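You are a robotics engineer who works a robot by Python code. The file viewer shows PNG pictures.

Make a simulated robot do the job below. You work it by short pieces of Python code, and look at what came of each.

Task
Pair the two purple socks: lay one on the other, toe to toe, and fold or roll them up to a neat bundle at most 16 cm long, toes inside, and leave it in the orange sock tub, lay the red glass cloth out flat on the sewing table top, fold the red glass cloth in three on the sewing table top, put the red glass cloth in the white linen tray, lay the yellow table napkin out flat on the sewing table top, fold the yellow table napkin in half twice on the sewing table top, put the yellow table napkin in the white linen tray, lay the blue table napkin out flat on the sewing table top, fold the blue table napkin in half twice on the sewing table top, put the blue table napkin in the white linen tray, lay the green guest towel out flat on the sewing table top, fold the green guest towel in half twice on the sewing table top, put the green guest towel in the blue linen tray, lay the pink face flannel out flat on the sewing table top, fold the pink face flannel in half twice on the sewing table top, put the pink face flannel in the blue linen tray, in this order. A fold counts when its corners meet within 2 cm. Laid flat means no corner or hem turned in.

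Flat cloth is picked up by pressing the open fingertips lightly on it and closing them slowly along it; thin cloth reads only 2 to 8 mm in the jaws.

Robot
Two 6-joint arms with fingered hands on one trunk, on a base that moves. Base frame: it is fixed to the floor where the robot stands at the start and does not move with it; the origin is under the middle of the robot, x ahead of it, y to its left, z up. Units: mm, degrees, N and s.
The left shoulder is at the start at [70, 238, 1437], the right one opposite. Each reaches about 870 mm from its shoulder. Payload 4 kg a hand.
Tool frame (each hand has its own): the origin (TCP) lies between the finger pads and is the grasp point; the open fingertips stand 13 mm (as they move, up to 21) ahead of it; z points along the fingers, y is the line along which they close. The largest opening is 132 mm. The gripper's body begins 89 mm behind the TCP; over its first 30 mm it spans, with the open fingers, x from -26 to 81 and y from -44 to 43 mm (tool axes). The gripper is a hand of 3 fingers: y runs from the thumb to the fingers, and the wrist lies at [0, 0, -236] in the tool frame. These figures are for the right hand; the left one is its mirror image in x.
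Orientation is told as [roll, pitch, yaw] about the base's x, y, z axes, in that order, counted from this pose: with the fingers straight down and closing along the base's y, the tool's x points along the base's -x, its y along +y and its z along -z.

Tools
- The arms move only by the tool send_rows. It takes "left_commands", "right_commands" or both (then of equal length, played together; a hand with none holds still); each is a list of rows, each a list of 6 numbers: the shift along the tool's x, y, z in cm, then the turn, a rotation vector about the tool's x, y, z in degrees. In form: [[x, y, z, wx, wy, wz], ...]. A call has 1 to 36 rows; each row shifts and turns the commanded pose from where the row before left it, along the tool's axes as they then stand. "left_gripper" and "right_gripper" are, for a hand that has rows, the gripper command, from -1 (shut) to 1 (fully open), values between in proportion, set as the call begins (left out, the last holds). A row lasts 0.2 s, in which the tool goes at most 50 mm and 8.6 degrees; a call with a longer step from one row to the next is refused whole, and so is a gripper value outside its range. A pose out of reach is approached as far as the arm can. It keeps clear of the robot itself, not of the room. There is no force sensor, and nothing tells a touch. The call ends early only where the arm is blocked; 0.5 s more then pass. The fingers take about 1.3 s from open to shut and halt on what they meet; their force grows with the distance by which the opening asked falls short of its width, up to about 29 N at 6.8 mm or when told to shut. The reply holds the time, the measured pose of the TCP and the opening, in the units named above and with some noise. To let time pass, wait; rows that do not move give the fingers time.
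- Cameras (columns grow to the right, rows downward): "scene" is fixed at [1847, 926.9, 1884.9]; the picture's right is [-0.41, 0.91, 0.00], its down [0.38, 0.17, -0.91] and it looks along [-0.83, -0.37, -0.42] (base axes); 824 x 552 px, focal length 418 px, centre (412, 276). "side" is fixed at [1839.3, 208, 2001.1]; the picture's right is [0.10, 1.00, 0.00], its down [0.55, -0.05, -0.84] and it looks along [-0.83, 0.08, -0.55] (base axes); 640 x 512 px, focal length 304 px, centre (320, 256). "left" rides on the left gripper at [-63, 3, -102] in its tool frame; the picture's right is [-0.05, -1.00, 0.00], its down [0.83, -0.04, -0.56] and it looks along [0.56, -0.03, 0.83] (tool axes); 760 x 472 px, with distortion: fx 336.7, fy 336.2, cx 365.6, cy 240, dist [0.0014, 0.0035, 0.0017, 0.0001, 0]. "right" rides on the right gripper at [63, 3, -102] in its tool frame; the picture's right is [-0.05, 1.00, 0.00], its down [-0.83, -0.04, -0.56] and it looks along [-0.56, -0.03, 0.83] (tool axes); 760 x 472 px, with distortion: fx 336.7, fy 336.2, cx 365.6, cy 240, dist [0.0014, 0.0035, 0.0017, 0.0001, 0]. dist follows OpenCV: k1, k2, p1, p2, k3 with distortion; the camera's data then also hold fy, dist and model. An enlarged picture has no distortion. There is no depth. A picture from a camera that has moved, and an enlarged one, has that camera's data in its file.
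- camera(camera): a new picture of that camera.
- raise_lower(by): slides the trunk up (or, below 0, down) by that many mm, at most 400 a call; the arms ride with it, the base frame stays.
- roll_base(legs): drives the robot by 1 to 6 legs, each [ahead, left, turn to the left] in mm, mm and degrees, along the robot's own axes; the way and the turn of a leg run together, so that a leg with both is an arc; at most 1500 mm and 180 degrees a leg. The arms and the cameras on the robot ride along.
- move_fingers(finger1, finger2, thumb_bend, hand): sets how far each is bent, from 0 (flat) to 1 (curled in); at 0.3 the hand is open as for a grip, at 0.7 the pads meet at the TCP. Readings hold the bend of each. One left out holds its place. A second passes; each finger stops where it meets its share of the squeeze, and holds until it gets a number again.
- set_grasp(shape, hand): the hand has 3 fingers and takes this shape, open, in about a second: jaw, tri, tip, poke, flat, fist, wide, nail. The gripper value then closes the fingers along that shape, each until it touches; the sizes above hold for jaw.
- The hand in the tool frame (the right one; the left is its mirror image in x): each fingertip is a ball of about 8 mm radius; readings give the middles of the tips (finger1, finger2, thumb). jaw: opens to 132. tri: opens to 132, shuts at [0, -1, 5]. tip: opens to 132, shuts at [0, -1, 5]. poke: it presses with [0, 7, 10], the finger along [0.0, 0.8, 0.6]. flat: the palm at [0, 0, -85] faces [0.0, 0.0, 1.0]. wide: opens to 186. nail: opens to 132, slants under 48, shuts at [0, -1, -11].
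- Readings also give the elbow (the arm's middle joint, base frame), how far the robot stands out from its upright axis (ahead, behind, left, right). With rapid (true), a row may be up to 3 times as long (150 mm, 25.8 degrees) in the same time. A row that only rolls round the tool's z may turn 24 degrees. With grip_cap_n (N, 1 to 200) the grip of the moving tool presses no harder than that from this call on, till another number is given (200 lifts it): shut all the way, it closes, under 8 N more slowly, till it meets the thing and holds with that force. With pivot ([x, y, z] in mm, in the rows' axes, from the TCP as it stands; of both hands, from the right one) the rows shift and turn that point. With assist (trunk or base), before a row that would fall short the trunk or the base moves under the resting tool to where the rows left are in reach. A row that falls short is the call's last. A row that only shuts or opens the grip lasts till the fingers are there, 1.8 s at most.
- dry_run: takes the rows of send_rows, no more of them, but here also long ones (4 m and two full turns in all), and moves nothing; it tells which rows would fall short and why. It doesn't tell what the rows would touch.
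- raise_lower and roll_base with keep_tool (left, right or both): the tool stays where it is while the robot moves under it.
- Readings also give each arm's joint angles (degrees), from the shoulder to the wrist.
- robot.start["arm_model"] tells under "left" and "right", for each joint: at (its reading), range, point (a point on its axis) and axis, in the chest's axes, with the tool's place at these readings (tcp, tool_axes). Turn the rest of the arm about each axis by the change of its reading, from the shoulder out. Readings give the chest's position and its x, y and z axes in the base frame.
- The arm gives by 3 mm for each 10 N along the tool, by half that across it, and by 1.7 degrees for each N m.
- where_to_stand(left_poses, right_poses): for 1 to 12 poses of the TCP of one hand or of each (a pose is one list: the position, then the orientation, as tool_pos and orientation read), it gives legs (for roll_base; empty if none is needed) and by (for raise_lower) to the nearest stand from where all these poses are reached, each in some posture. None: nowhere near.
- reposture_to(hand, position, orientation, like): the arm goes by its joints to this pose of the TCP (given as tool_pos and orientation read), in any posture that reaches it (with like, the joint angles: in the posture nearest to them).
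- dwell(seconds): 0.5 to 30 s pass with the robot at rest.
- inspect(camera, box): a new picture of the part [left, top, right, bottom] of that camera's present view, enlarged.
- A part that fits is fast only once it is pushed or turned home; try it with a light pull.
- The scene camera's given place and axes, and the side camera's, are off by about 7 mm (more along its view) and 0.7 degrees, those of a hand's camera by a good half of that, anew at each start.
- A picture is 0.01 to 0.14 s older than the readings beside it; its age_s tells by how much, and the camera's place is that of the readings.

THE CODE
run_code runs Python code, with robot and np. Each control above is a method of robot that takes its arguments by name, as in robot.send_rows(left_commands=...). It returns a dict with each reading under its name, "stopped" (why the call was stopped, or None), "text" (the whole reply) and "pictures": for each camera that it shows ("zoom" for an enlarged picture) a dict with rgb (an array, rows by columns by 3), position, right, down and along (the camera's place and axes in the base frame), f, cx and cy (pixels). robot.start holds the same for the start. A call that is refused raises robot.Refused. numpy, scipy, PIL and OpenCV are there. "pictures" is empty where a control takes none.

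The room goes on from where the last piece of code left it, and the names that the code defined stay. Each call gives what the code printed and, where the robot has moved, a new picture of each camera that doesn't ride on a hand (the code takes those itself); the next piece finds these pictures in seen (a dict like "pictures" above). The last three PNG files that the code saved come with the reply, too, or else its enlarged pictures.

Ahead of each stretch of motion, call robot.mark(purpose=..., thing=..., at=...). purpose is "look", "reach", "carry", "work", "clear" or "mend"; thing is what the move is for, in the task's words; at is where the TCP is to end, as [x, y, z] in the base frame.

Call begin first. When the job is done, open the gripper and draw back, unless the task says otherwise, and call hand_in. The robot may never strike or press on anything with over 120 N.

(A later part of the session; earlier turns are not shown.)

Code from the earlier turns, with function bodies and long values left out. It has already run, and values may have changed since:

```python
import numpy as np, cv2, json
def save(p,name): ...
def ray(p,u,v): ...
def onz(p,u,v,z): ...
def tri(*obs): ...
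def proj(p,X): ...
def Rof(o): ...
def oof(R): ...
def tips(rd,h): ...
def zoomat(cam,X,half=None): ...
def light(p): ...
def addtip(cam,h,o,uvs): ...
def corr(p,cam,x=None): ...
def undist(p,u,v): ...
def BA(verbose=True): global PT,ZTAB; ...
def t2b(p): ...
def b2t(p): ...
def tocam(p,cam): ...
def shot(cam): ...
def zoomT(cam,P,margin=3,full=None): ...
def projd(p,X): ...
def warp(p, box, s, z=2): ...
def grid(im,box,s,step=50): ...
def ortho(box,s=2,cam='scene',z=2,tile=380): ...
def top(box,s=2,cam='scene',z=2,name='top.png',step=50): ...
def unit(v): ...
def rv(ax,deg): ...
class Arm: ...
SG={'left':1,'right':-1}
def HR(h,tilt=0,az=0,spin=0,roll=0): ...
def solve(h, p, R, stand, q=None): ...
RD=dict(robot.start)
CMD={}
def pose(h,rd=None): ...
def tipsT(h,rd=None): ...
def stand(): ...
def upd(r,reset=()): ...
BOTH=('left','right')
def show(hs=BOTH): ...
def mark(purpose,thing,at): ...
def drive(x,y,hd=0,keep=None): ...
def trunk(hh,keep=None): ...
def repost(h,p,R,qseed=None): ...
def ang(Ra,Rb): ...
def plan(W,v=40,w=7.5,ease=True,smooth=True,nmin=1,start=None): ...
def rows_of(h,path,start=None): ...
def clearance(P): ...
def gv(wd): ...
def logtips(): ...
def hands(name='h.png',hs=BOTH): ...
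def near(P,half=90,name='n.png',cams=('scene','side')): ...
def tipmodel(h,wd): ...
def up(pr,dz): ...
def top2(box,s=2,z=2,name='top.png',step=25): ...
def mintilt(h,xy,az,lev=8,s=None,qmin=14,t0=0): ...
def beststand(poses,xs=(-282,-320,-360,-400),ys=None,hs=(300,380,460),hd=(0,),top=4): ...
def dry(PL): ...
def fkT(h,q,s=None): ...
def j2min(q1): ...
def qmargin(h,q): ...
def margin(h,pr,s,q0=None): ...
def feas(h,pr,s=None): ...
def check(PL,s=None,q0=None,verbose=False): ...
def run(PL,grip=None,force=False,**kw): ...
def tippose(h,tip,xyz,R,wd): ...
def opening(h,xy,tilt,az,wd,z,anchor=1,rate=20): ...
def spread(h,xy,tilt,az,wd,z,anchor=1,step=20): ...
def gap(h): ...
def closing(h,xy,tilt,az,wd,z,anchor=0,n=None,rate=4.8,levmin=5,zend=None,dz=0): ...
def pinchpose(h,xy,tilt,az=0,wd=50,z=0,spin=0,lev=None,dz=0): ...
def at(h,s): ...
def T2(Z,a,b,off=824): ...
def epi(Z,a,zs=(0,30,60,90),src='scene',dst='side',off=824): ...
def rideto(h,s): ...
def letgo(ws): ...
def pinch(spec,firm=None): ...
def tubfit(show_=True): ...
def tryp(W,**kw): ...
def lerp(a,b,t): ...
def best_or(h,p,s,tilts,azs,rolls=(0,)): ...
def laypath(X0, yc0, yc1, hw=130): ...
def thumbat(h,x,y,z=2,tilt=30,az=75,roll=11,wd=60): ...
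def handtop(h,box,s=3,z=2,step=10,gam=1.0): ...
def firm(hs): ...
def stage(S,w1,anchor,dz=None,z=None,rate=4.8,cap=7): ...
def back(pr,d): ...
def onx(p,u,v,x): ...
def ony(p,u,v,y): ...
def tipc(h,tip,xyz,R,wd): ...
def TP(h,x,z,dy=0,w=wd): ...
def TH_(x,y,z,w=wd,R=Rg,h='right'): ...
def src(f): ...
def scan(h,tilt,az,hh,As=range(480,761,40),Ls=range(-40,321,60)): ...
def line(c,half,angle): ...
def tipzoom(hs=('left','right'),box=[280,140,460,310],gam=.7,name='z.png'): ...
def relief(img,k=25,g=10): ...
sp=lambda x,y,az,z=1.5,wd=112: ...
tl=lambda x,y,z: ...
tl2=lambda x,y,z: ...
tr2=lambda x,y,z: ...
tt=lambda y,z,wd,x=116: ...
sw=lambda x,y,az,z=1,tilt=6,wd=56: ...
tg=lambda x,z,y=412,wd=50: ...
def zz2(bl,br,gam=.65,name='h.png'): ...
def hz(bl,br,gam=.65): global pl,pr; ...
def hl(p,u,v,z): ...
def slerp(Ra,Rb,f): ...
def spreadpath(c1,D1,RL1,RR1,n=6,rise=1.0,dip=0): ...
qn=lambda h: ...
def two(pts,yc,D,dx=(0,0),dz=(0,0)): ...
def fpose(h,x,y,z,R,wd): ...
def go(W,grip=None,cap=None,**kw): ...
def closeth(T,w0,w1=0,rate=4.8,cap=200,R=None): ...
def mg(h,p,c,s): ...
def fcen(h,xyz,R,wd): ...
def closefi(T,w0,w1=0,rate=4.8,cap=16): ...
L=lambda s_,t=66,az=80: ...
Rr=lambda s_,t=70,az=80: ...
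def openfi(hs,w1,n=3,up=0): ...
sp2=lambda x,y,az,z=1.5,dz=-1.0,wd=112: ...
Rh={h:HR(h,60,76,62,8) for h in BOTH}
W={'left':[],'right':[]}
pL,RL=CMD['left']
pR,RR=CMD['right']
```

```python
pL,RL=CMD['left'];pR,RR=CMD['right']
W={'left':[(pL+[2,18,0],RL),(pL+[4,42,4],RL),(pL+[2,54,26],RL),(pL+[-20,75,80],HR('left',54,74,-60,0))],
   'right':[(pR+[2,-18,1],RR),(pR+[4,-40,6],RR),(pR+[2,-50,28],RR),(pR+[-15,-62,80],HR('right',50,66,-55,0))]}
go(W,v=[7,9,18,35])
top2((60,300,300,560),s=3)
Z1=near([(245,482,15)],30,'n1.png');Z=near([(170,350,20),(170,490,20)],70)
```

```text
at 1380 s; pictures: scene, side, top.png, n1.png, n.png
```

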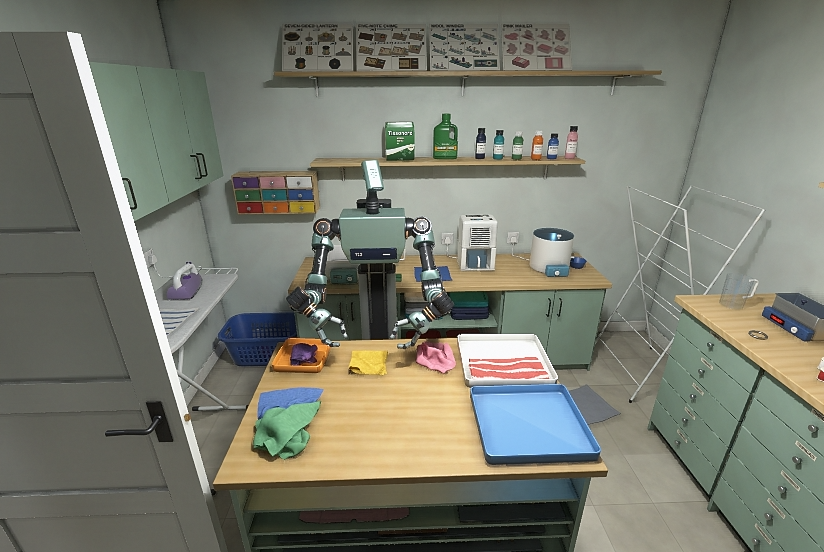

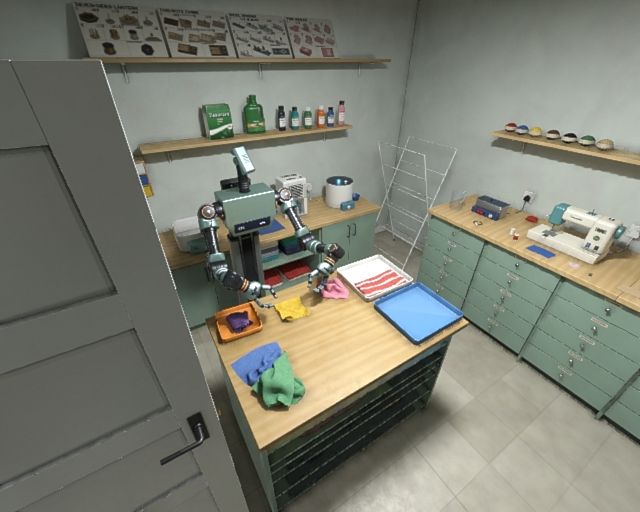

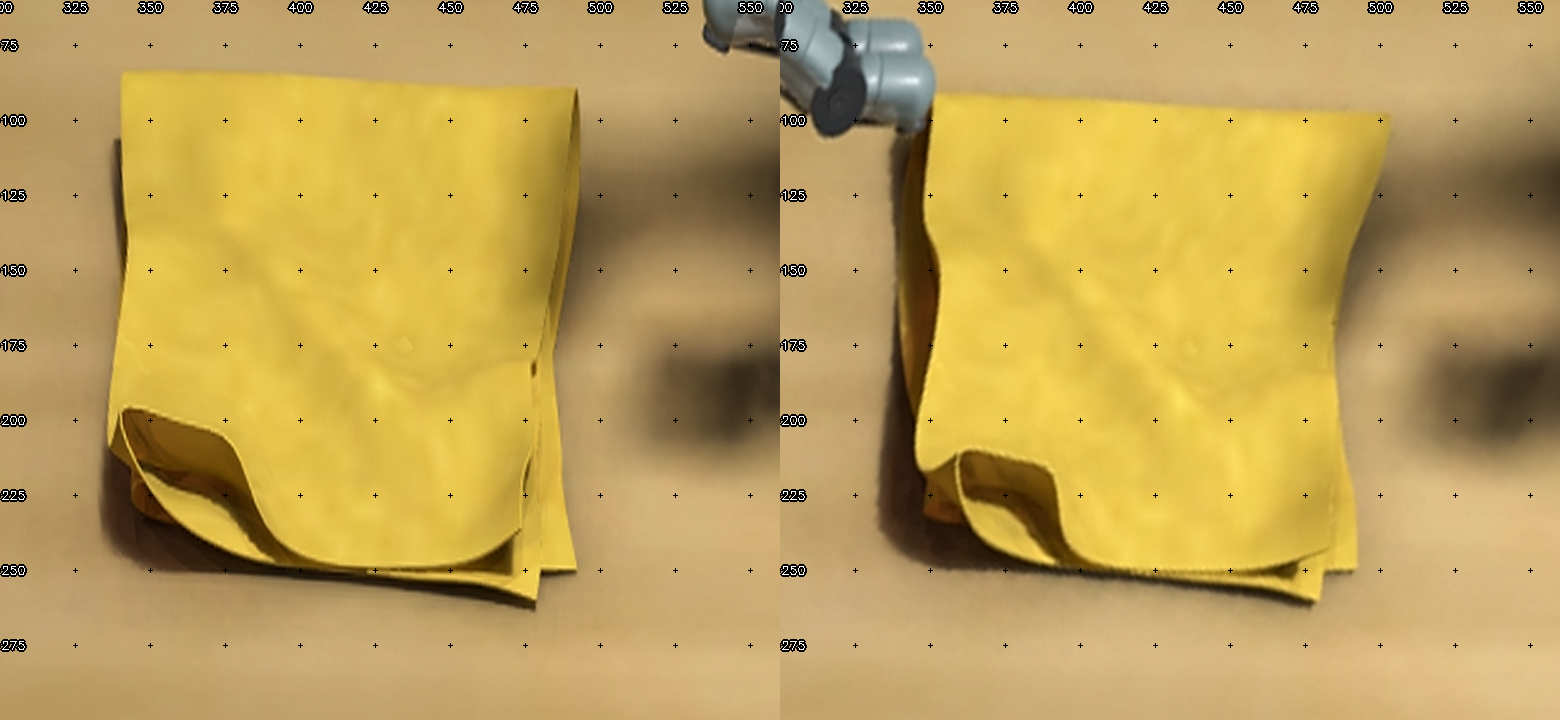

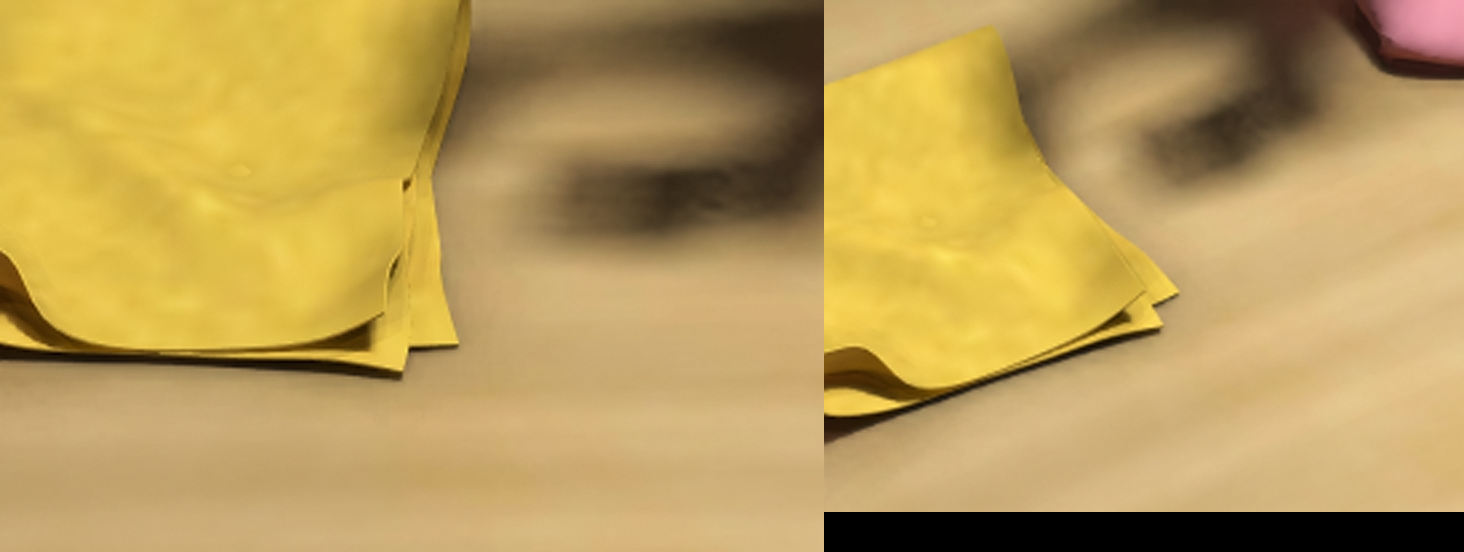

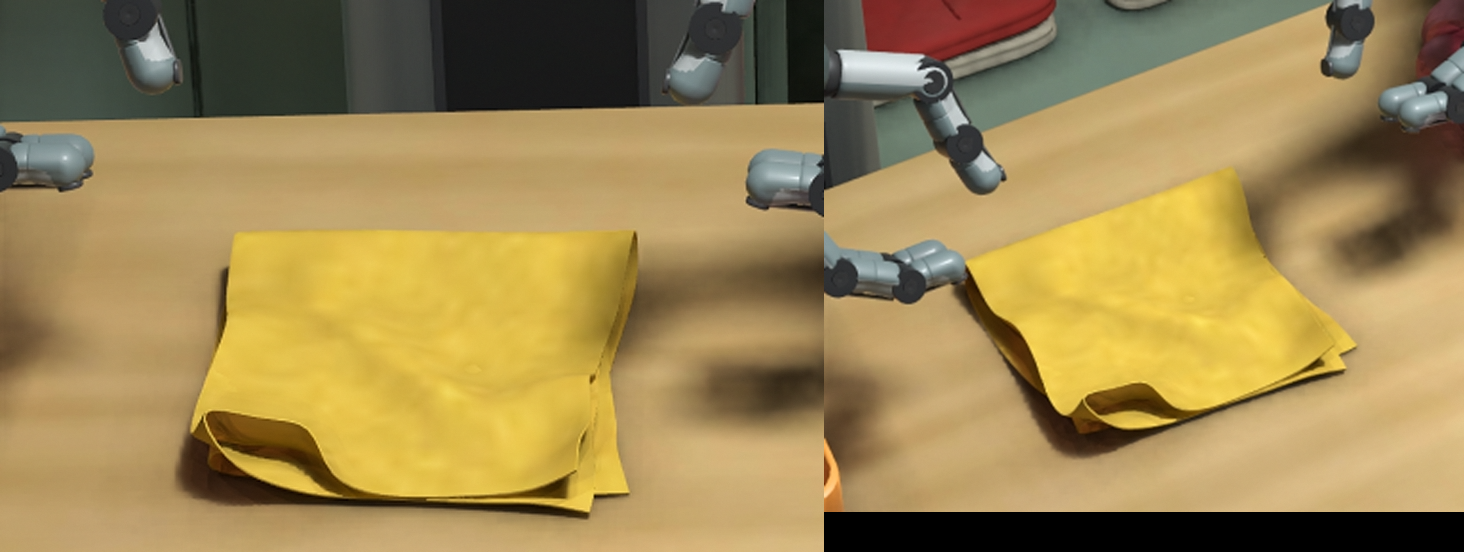

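```python
print([k for k in robot.start.keys()]);print([k for k in RD.keys()])
Zh=near([pose('right')[0]+[-10,-45,25]],62,'n1.png');show(BOTH)
top2((20,380,780,1160),s=2,z=5)
```

```text
['stopped', 'text', 'clock', 'left_tool_pos', 'left_orientation', 'left_width', 'left_shape', 'left_bend', 'left_fingertips', 'left_joint angles', 'left_elbow', 'right_tool_pos', 'right_orientation', 'right_width', 'right_shape', 'right_bend', 'right_fingertips', 'right_joint angles', 'right_elbow', 'trunk travel left (down, up)', 'robot x, y, heading', 'stands out', 'chest position', 'chest axes', 'pictures', 'arm_model']
['stopped', 'text', 'clock', 'left_tool_pos', 'left_orientation', 'left_width', 'left_shape', 'left_bend', 'left_fingertips', 'left_joint angles', 'left_elbow', 'right_tool_pos', 'right_orientation', 'right_width', 'right_shape', 'right_bend', 'right_fingertips', 'right_joint angles', 'right_elbow', 'trunk travel left (down, up)', 'robot x, y, heading', 'stands out', 'chest position', 'chest axes', 'pictures', 'arm_model', "left joints allow a turn about the tool's z of", "right joints allow a turn about the tool's z of", 'left hand out of reach, approached as far as the arm can', 'stopped in row 8 (left hand)']
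left tcp [204.3 535.3 123.2] err [-1.3 -0.9  0.3] ang 0.3 w 27.0 tipz [102.4  92.5 128.5] q [ 38.   7.  74.  58. -92.  86.]
right tcp [191.9 310.9 126.6] err [ 1.5 -0.3 -0.2] ang 0.2 w 26.1 tipz [107.   97.6 130. ] q [ 33.   7.  86.  51. -92.  92.]
stand [-441.9  427.5   -0.4  402.8] t 1380.0
at 1380 s; pictures: n1.png, top.png
```

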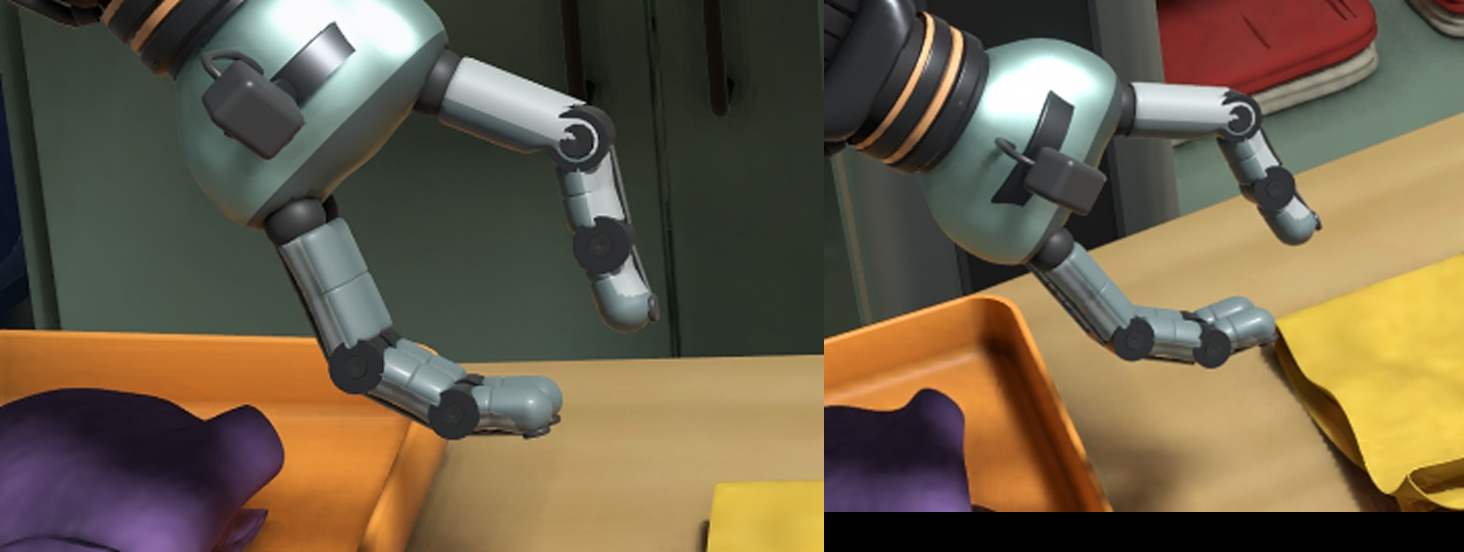

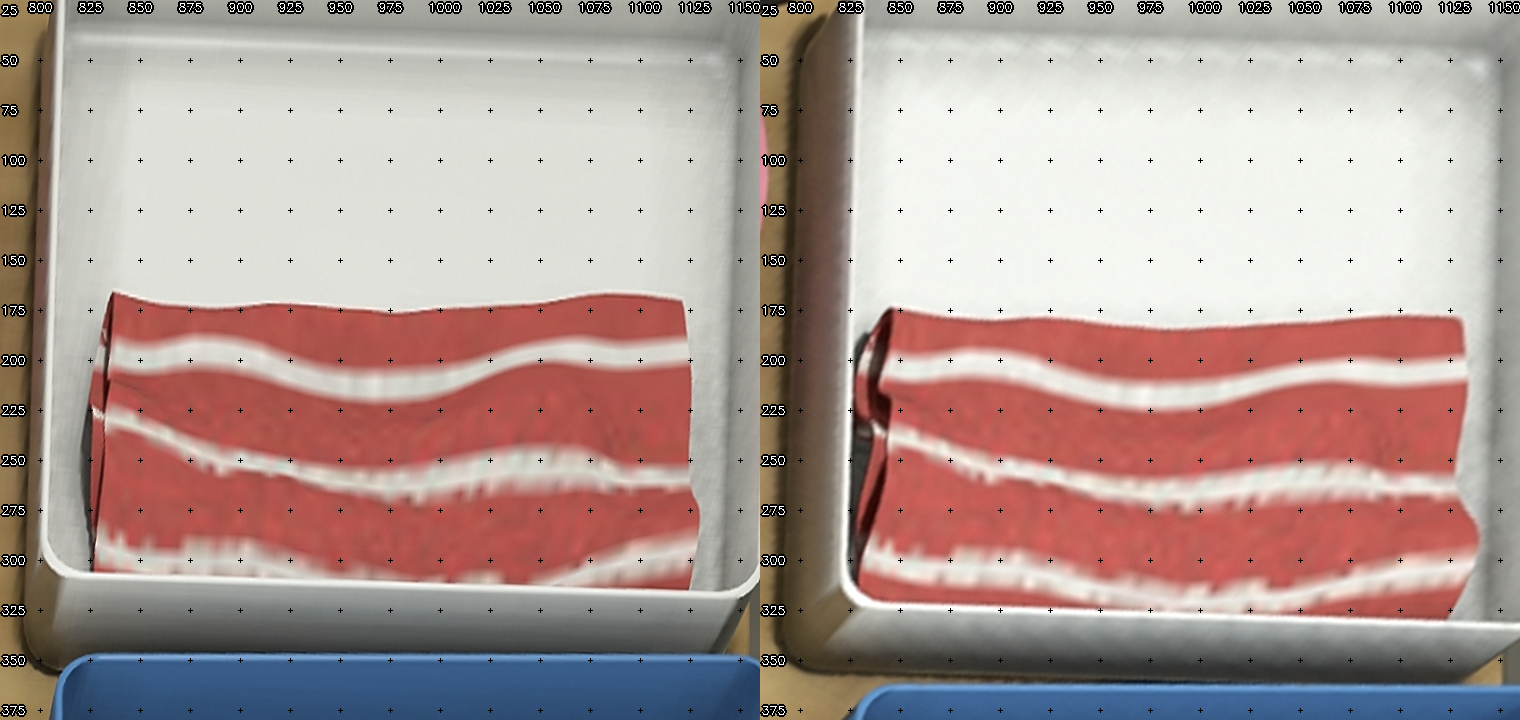

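```python
p,R=pose('right')
for nm,a,b in(('f dist',(455,416),(1211,348)),('f mid',(355,369),(1132,339)),('t dist',(600,246),(1274,188)),('t mid',(577,141),(1240,118)),('t base',(438,80),(1123,110)),('f base',(292,217),(1052,248))):
    X,e=T2(Zh,a,b);print(nm,(R.T@(X-p)).round(0),e)
print((R.T@(tipsT('right')-p).T).T.round(1),RD['right_bend'])
```

```text
f dist [ 15.  37. -11.] [0.0, 0.0]
f mid [ 17.  47. -44.] [0.3, 0.3]
t dist [  7. -32. -16.] [0.1, 0.1]
t mid [  9. -51. -45.] [0.0, 0.0]
t base [  5. -32. -90.] [0.7, 0.7]
f base [ 14.  29. -91.] [0.5, 0.5]
[[ 12.3  20.9   6.1]
 [-11.1  20.6   5. ]
 [ -0.2 -22.3   3.9]] [0.62, 0.62, 0.62]
at 1380 s; pictures: none, as the robot has not moved
```

```python
def handpts(h,pr,wd):
    p,R=pr;T=tipmodel(h,wd);out=[]
    for i in range(3):
        x,y,z=T[i];a=abs(y)-21
        ch=[(y,z),(37+.8*a,-11-.1*a),(47+.45*a,-44-.1*a),(29,-91)] if i<2 else [(y,z),(-32-.8*a,-16-.1*a),(-51-.45*a,-45-.1*a),(-32,-90)]
        for (y0,z0),(y1,z1) in zip(ch,ch[1:]):
            for f in(0,.5): out.append(p+R@np.array([x,y0+(y1-y0)*f,z0+(z1-z0)*f]))
        out.append(p+R@np.array([x,*ch[-1]]))
    return np.array(out)   # 7 points a digit, radius about 9
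def handgap(pl_,pr_,wd):
    A=handpts('left',pl_,wd);B=handpts('right',pr_,wd);return np.linalg.norm(A[:,None]-B[None],axis=2).min()-18
Rp={h:HR(h,50,74,-20,0) for h in BOTH};wd=36
fp=lambda h,x,y,z:tippose(h,1,[x,y,z],Rp[h],wd)
Y={'left':458,'right':374}
print(handpts('right',fp('right',165,374,4),wd)[[0,2,7,9,11,14,16]].round(0),handgap(fp('left',165,458,4),fp('right',165,374,4),wd))
for h in BOTH: print([round(float(margin(h,fp(h,x,Y[h],2),stand(),qn(h)))) for x in(165,100,30)])
```

```text
[[177. 386.  29.]
 [186. 366.  36.]
 [165. 374.  12.]
 [174. 355.  19.]
 [174. 327.  38.]
 [126. 404.  35.]
 [113. 393.  51.]] 5.943840091583866
[10, 3, -3]
[15, 8, 5]
at 1380 s; pictures: none, as the robot has not moved
```

```python
Rp={h:HR(h,56,82,-16,0) for h in BOTH};wd=26
Y={'left':460,'right':372}
print(handpts('right',fp('right',178,372,4),wd)[[0,2,7,9,11,14,16]].round(0),handgap(fp('left',178,460,4),fp('right',178,372,4),wd))
for h in BOTH: print([round(float(margin(h,fp(h,x,Y[h],2),stand(),qn(h)))) for x in(178,100,42)])
mark('reach','yellow table napkin',fp('right',178,372,2)[0])
go({h:[fp(h,180,Y[h]+SG[h]*10,50),fp(h,178,Y[h],22),fp(h,178,Y[h],3)] for h in BOTH},v=[30,20,7])
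show(BOTH);Z=near([(170,350,20),(170,490,20)],70)
```

```text
[[186. 384.  31.]
 [199. 366.  36.]
 [178. 372.  12.]
 [191. 354.  17.]
 [197. 324.  34.]
 [142. 389.  32.]
 [130. 376.  46.]] 35.155628975743184
[22, 14, 13]
[26, 19, 19]
left tcp [162.1 451.2  28.1] err [ 0.1 -1.1 -0.1] ang 0.4 w 27.0 tipz [22.4  2.7 23.1] q [ 31.  -2.  68.  53. -87.  28.]
right tcp [163.7 379.1  28.1] err [ 1.7 -0.6 -0.1] ang 0.2 w 26.1 tipz [21.7  3.7 22.9] q [ 32.   0.  67.  56. -88.  27.]
stand [-442.1  427.2   -0.4  402.9] t 1382.7
at 1383 s; pictures: scene, side, n.png
```

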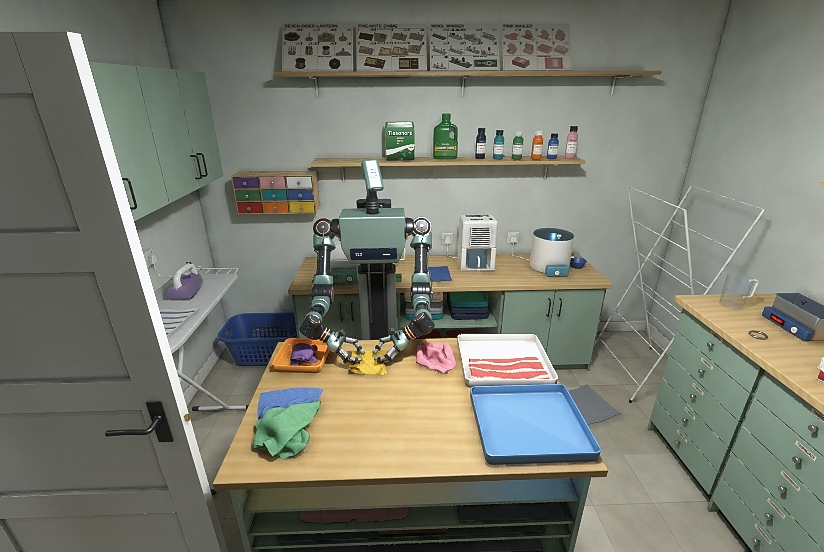

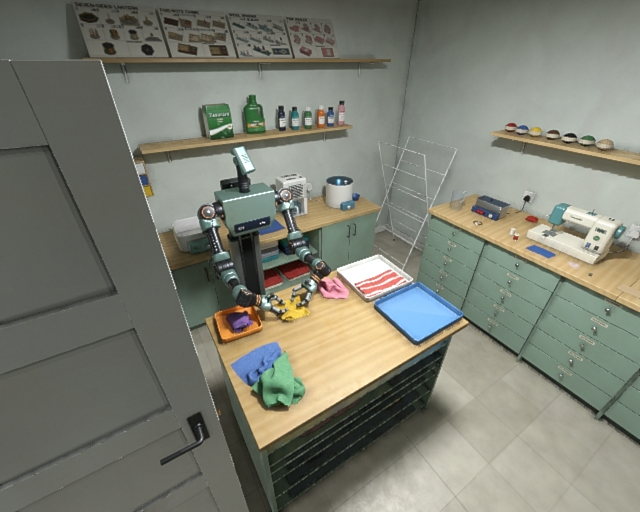

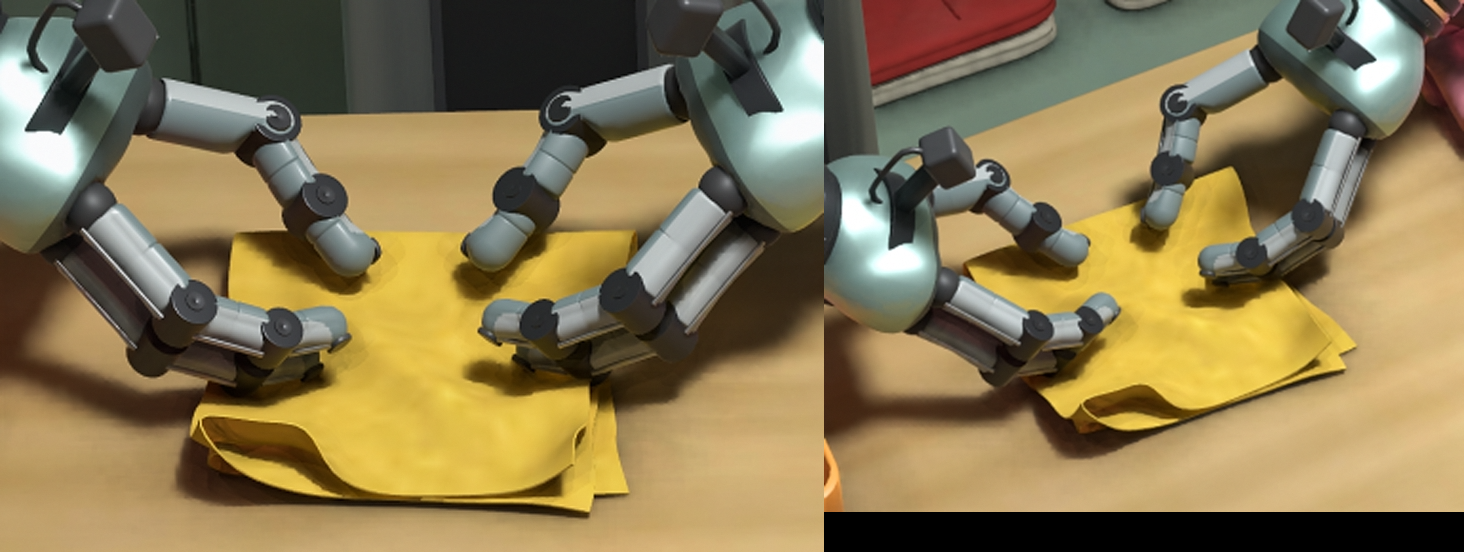

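```python
mark('carry','yellow table napkin',fp('right',46,372,0)[0])
go({h:[fp(h,177,Y[h],-0.5),fp(h,110,Y[h],-0.5)] for h in BOTH},v=[4,10])
show(BOTH);top2((-60,220,300,560),s=3)
```

```text
left tcp [ 94.7 451.9  26.9] err [ 0.6 -0.3  2.2] ang 0.8 w 26.8 tipz [21.5  1.7 21.7] q [ 18.  -3.  86.  53. -91.  32.]
right tcp [ 95.6 378.3  28.2] err [ 1.6 -1.5  3.5] ang 0.4 w 25.9 tipz [22.   2.3 22.8] q [ 18.   1.  86.  56. -92.  32.]
stand [-443.9  427.3   -0.4  403.7] t 1385.0
at 1385 s; pictures: scene, side, top.png
```

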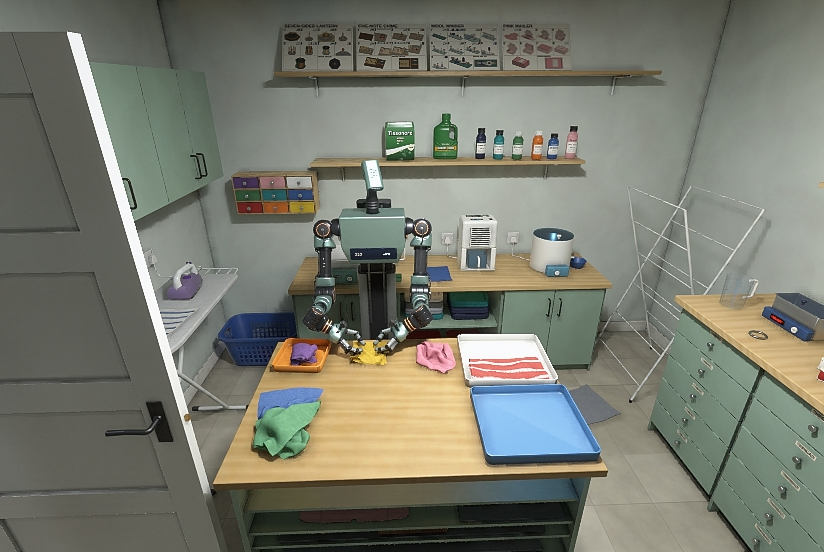

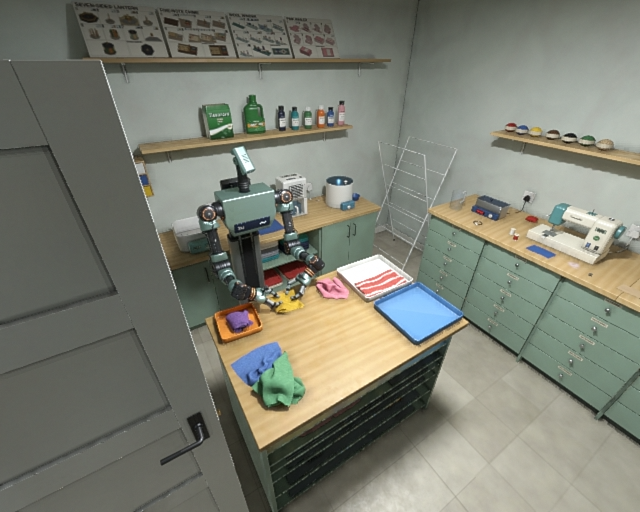

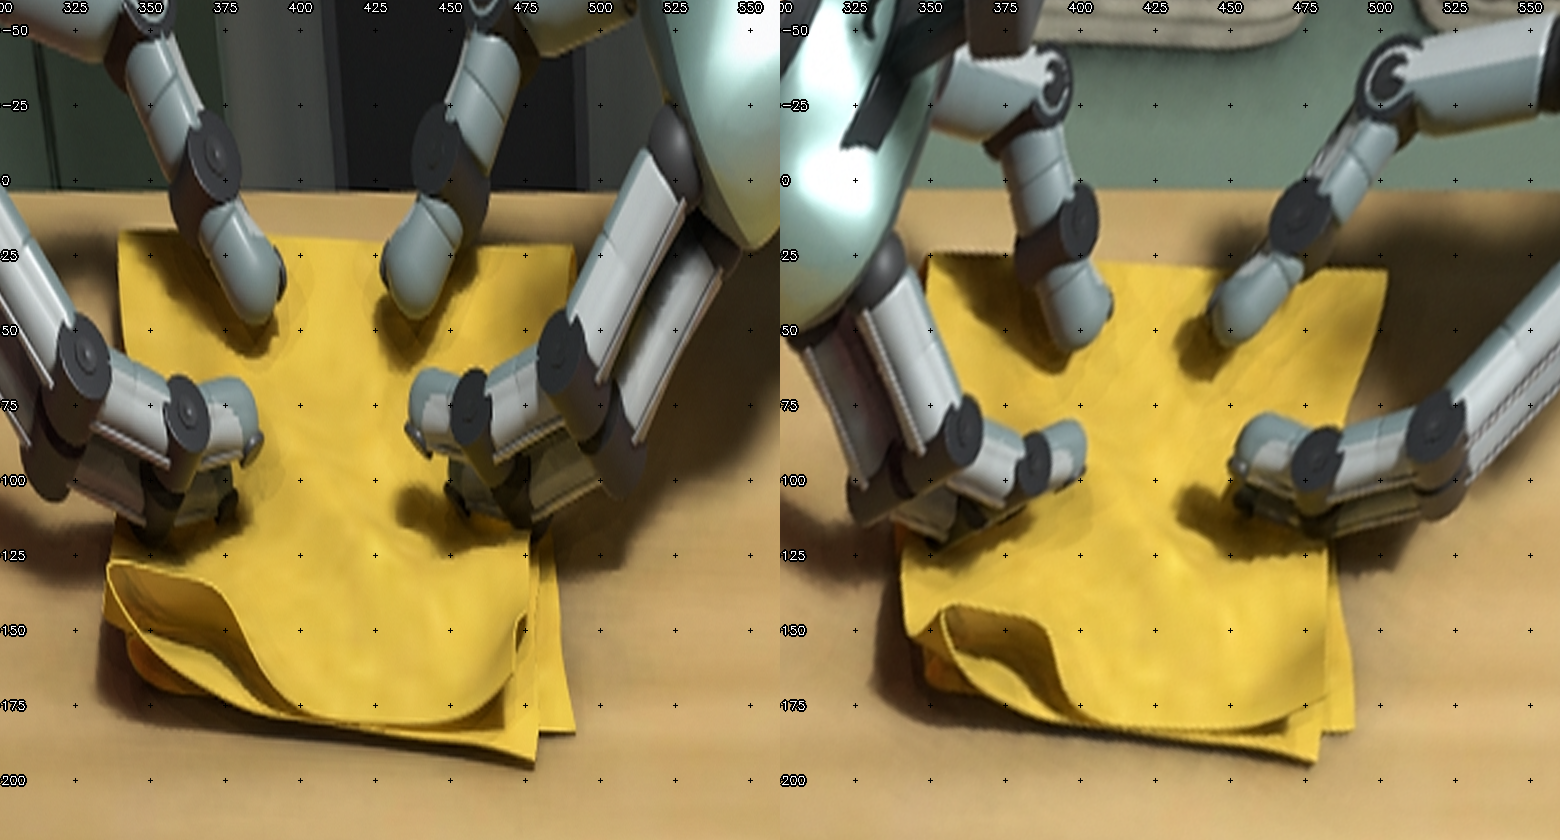

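```python
go({h:[fp(h,40,Y[h],-0.5)] for h in BOTH},v=10)
Y={'left':474,'right':360};wd=70
mark('reach','yellow table napkin',tipc('right',2,(-64,355,-5),Rh['right'],wd)[0])
go({h:[(CMD[h][0]+[0,SG[h]*3,16],CMD[h][1]),(CMD[h][0]+[-22,SG[h]*12,42],slerp(CMD[h][1],Rh[h],.25))] for h in BOTH},v=[8,20])
go({h:[(tipc(h,2,(-62,Y[h]+SG[h]*8,35),Rh[h],wd)[0],slerp(CMD[h][1],Rh[h],.7)),tipc(h,2,(-66,Y[h]+SG[h]*6,-8),Rh[h],wd)] for h in BOTH},grip={h:wd for h in BOTH},v=25)
show(BOTH);P=hands('h.png');top2((-60,220,300,560),s=3)
```

```text
left tcp [-46.9 467.5  30.1] err [ 0.2 -0.9 -0.1] ang 0.2 w 68.4 tipz [ 58.1  51.7 -16. ] q [-14.  -0. 121.  56. -83. -47.]
right tcp [-45.9 365.6  29.4] err [ 1.3 -0.  -0.8] ang 0.2 w 69.4 tipz [ 56.9  50.9 -17.2] q [-14.   6. 120.  61. -80. -46.]
stand [-445.   426.4   -0.4  401.6] t 1393.1
at 1393 s; pictures: scene, side, h.png, top.png
```

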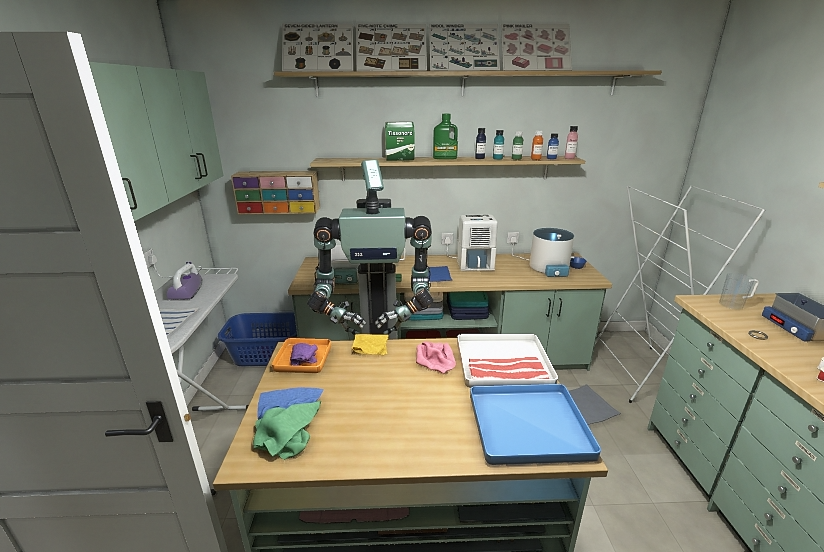

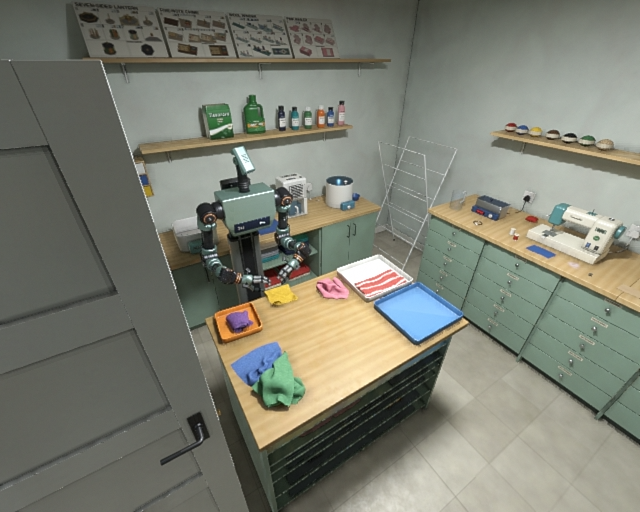

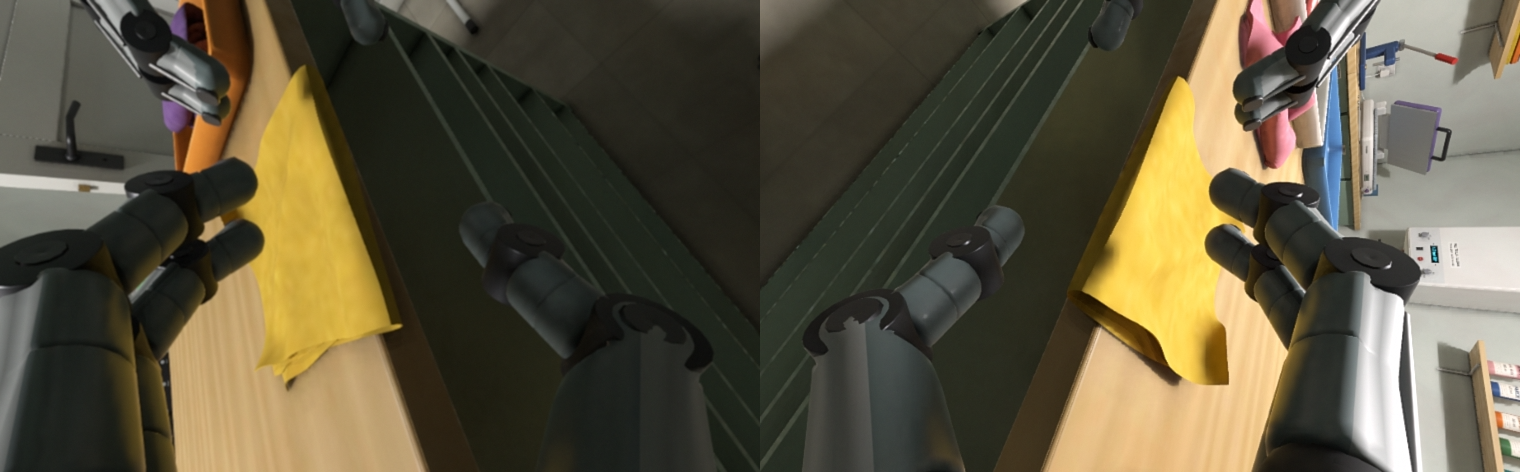

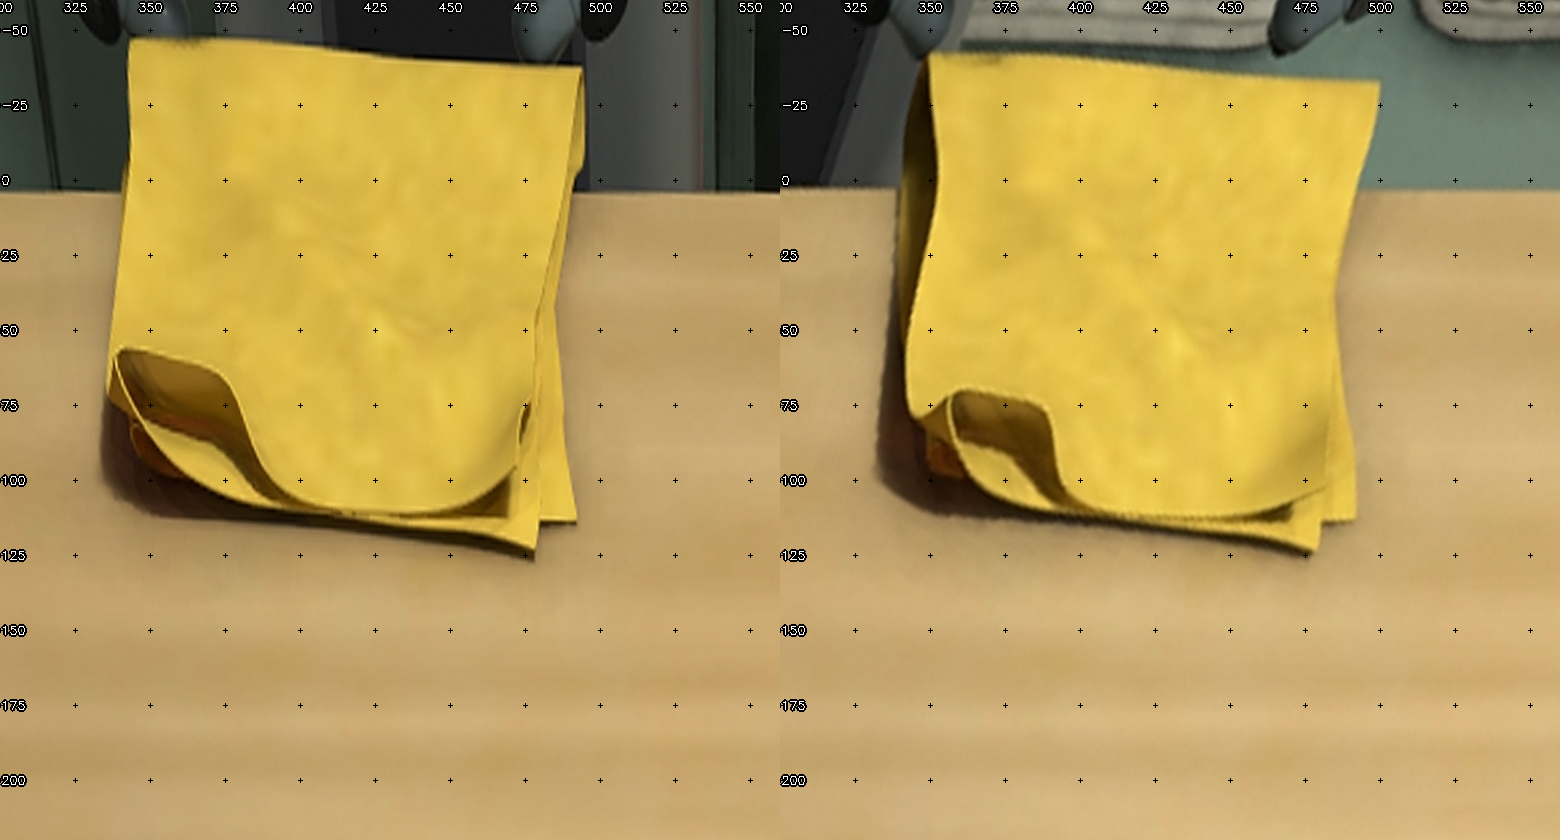

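```python
Y={'left':473,'right':362};X={'left':-10.5,'right':-14}
go({h:[tipc(h,2,(-52,Y[h],-24),Rh[h],wd),tipc(h,2,(-30,Y[h],-28),Rh[h],wd),tipc(h,2,(X[h],Y[h],-22),Rh[h],wd),tipc(h,2,(X[h],Y[h],-8),Rh[h],wd)] for h in BOTH},v=[18,14,10,7])
closeth({h:(X[h],Y[h],-4) for h in BOTH},wd,cap=16)
hz([270,120,500,320],[230,120,460,320]);top2((-60,220,300,560),s=3)
```

```text
{'left': array([16.9, 21.3]), 'right': array([16.1, 21.5])}
at 1399 s; pictures: scene, side, h.png, top.png
```

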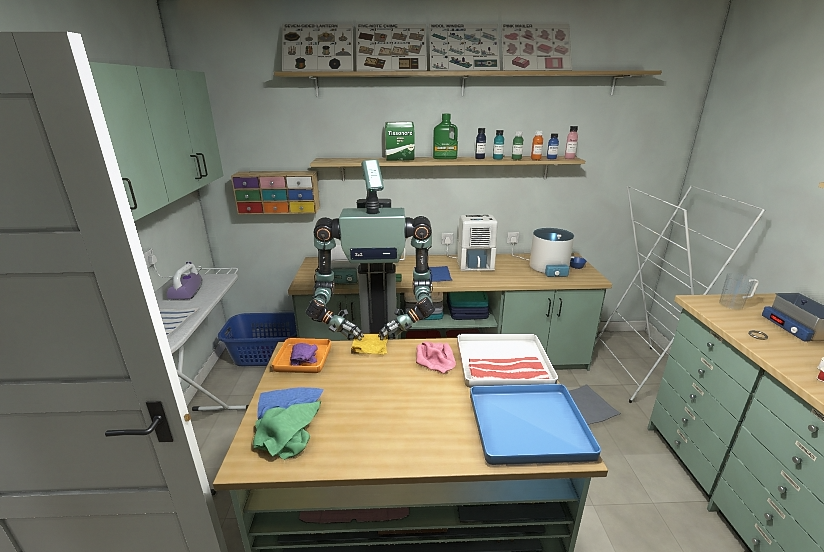

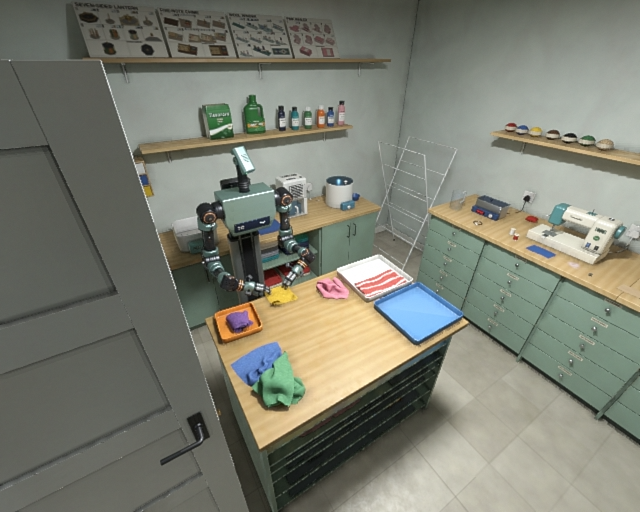

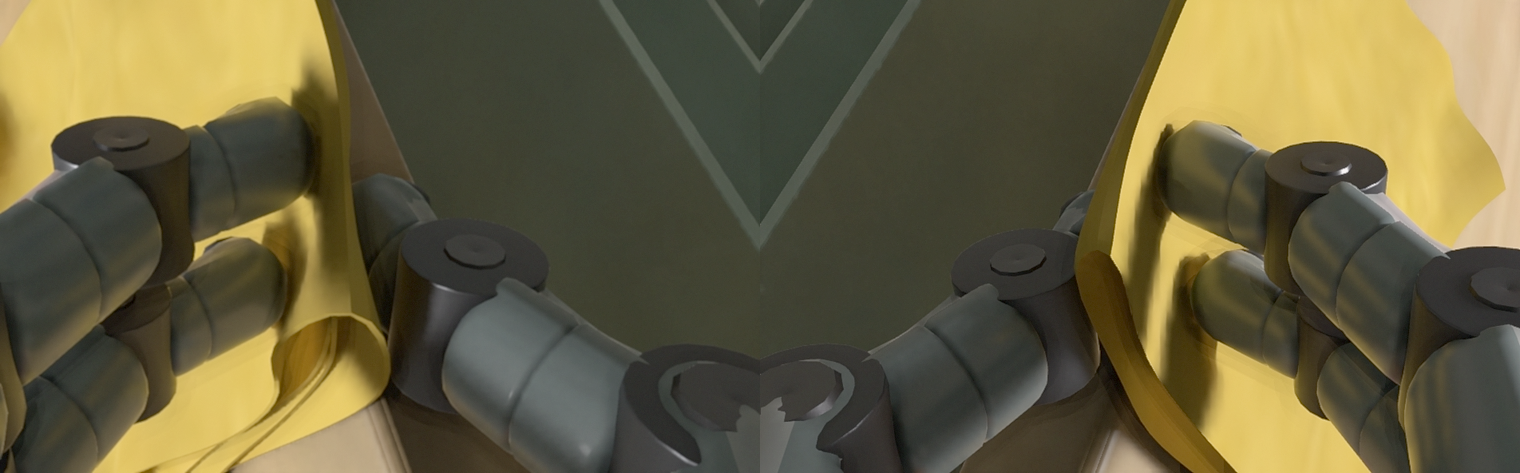

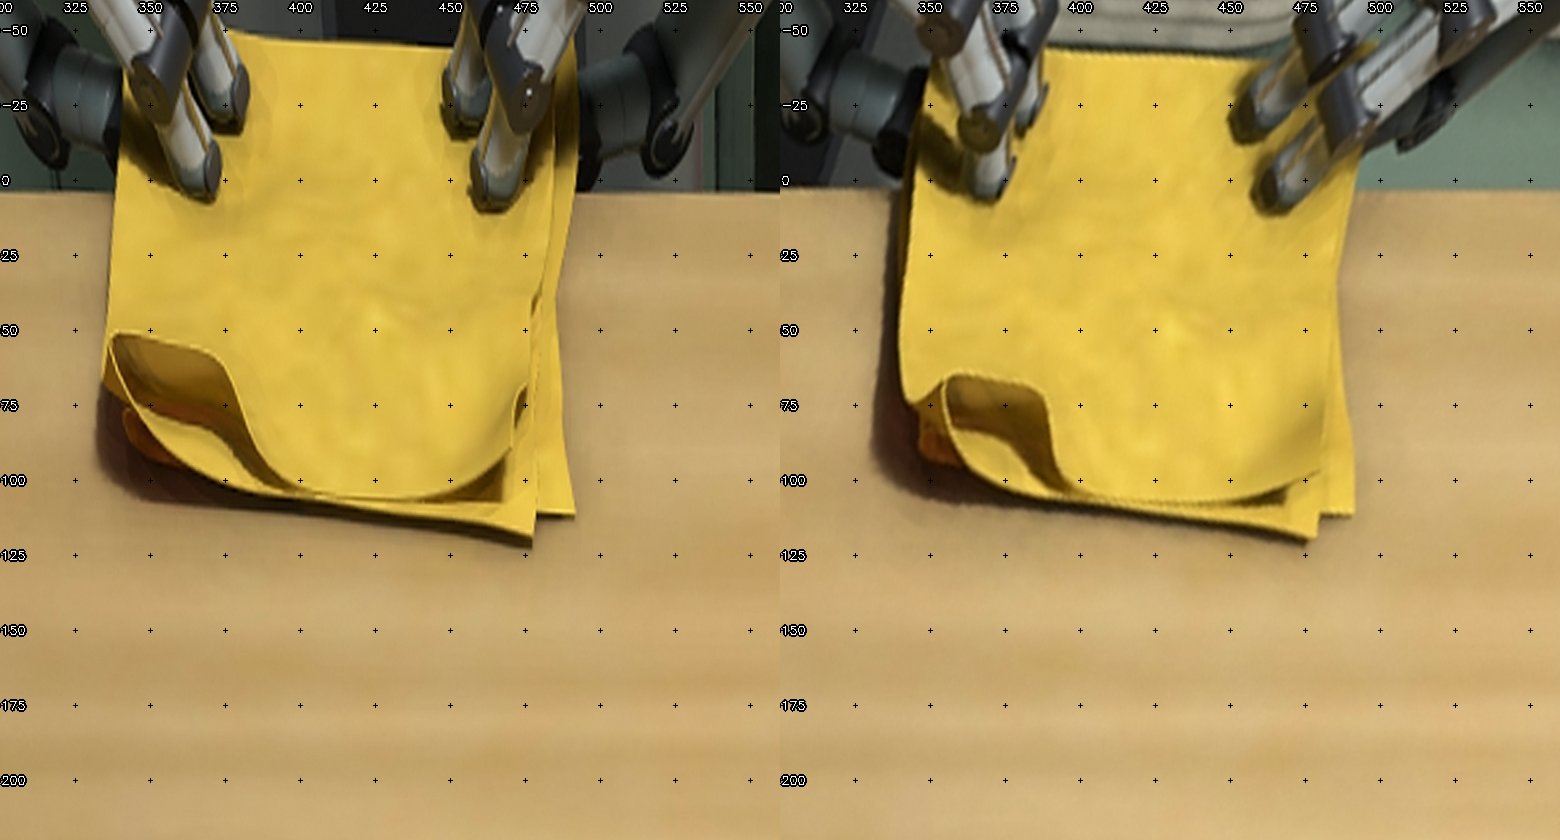

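```python
P0={h:CMD[h][0].copy() for h in BOTH};print(P0)
mark('carry','yellow table napkin',[200,840,190])
go({h:[(np.array([P0[h][0]+dx,P0[h][1],z]),HR(h,t,az,s_,ro)) for dx,z,t,az,s_,ro in((10,34,60,76,58,7),(45,88,60,78,42,4),(100,140,61,79,24,0),(160,185,62,80,12,0),(205,212,62,80,8,0))] for h in BOTH},v=[10,16,20,24,20])
print(gap('left'),gap('right'))
Z=near([(195,340,210),(195,490,210),(195,420,70)],35,'n1.png')
assert min(gap('left').min(),gap('right').min())>9
drive(-445,903)
for h in BOTH: CMD[h]=pose(h)
show(BOTH)
Z=near([(195,810,210),(195,980,210),(195,900,10)],40);P=hands('h.png')
```

```text
{'left': array([ -8.5, 474. ,   3.8]), 'right': array([-12. , 361. ,   3.8])}
[15.8 15.8] [14.4 16.9]
left tcp [189.1 967.4 212. ] err [0. 0. 0.] ang 0.0 w 0.0 tipz [212.3 191.1 201.1] q [ 44.   2.  76.  63. -96.  22.]
right tcp [190.4 856.2 212.6] err [0. 0. 0.] ang 0.0 w 0.1 tipz [213.  192.8 200.5] q [ 44.   4.  76.  66. -96.  22.]
stand [-448.3  913.5    0.8  403. ] t 1406.7
at 1407 s; pictures: scene, side, n1.png, n.png, h.png
```

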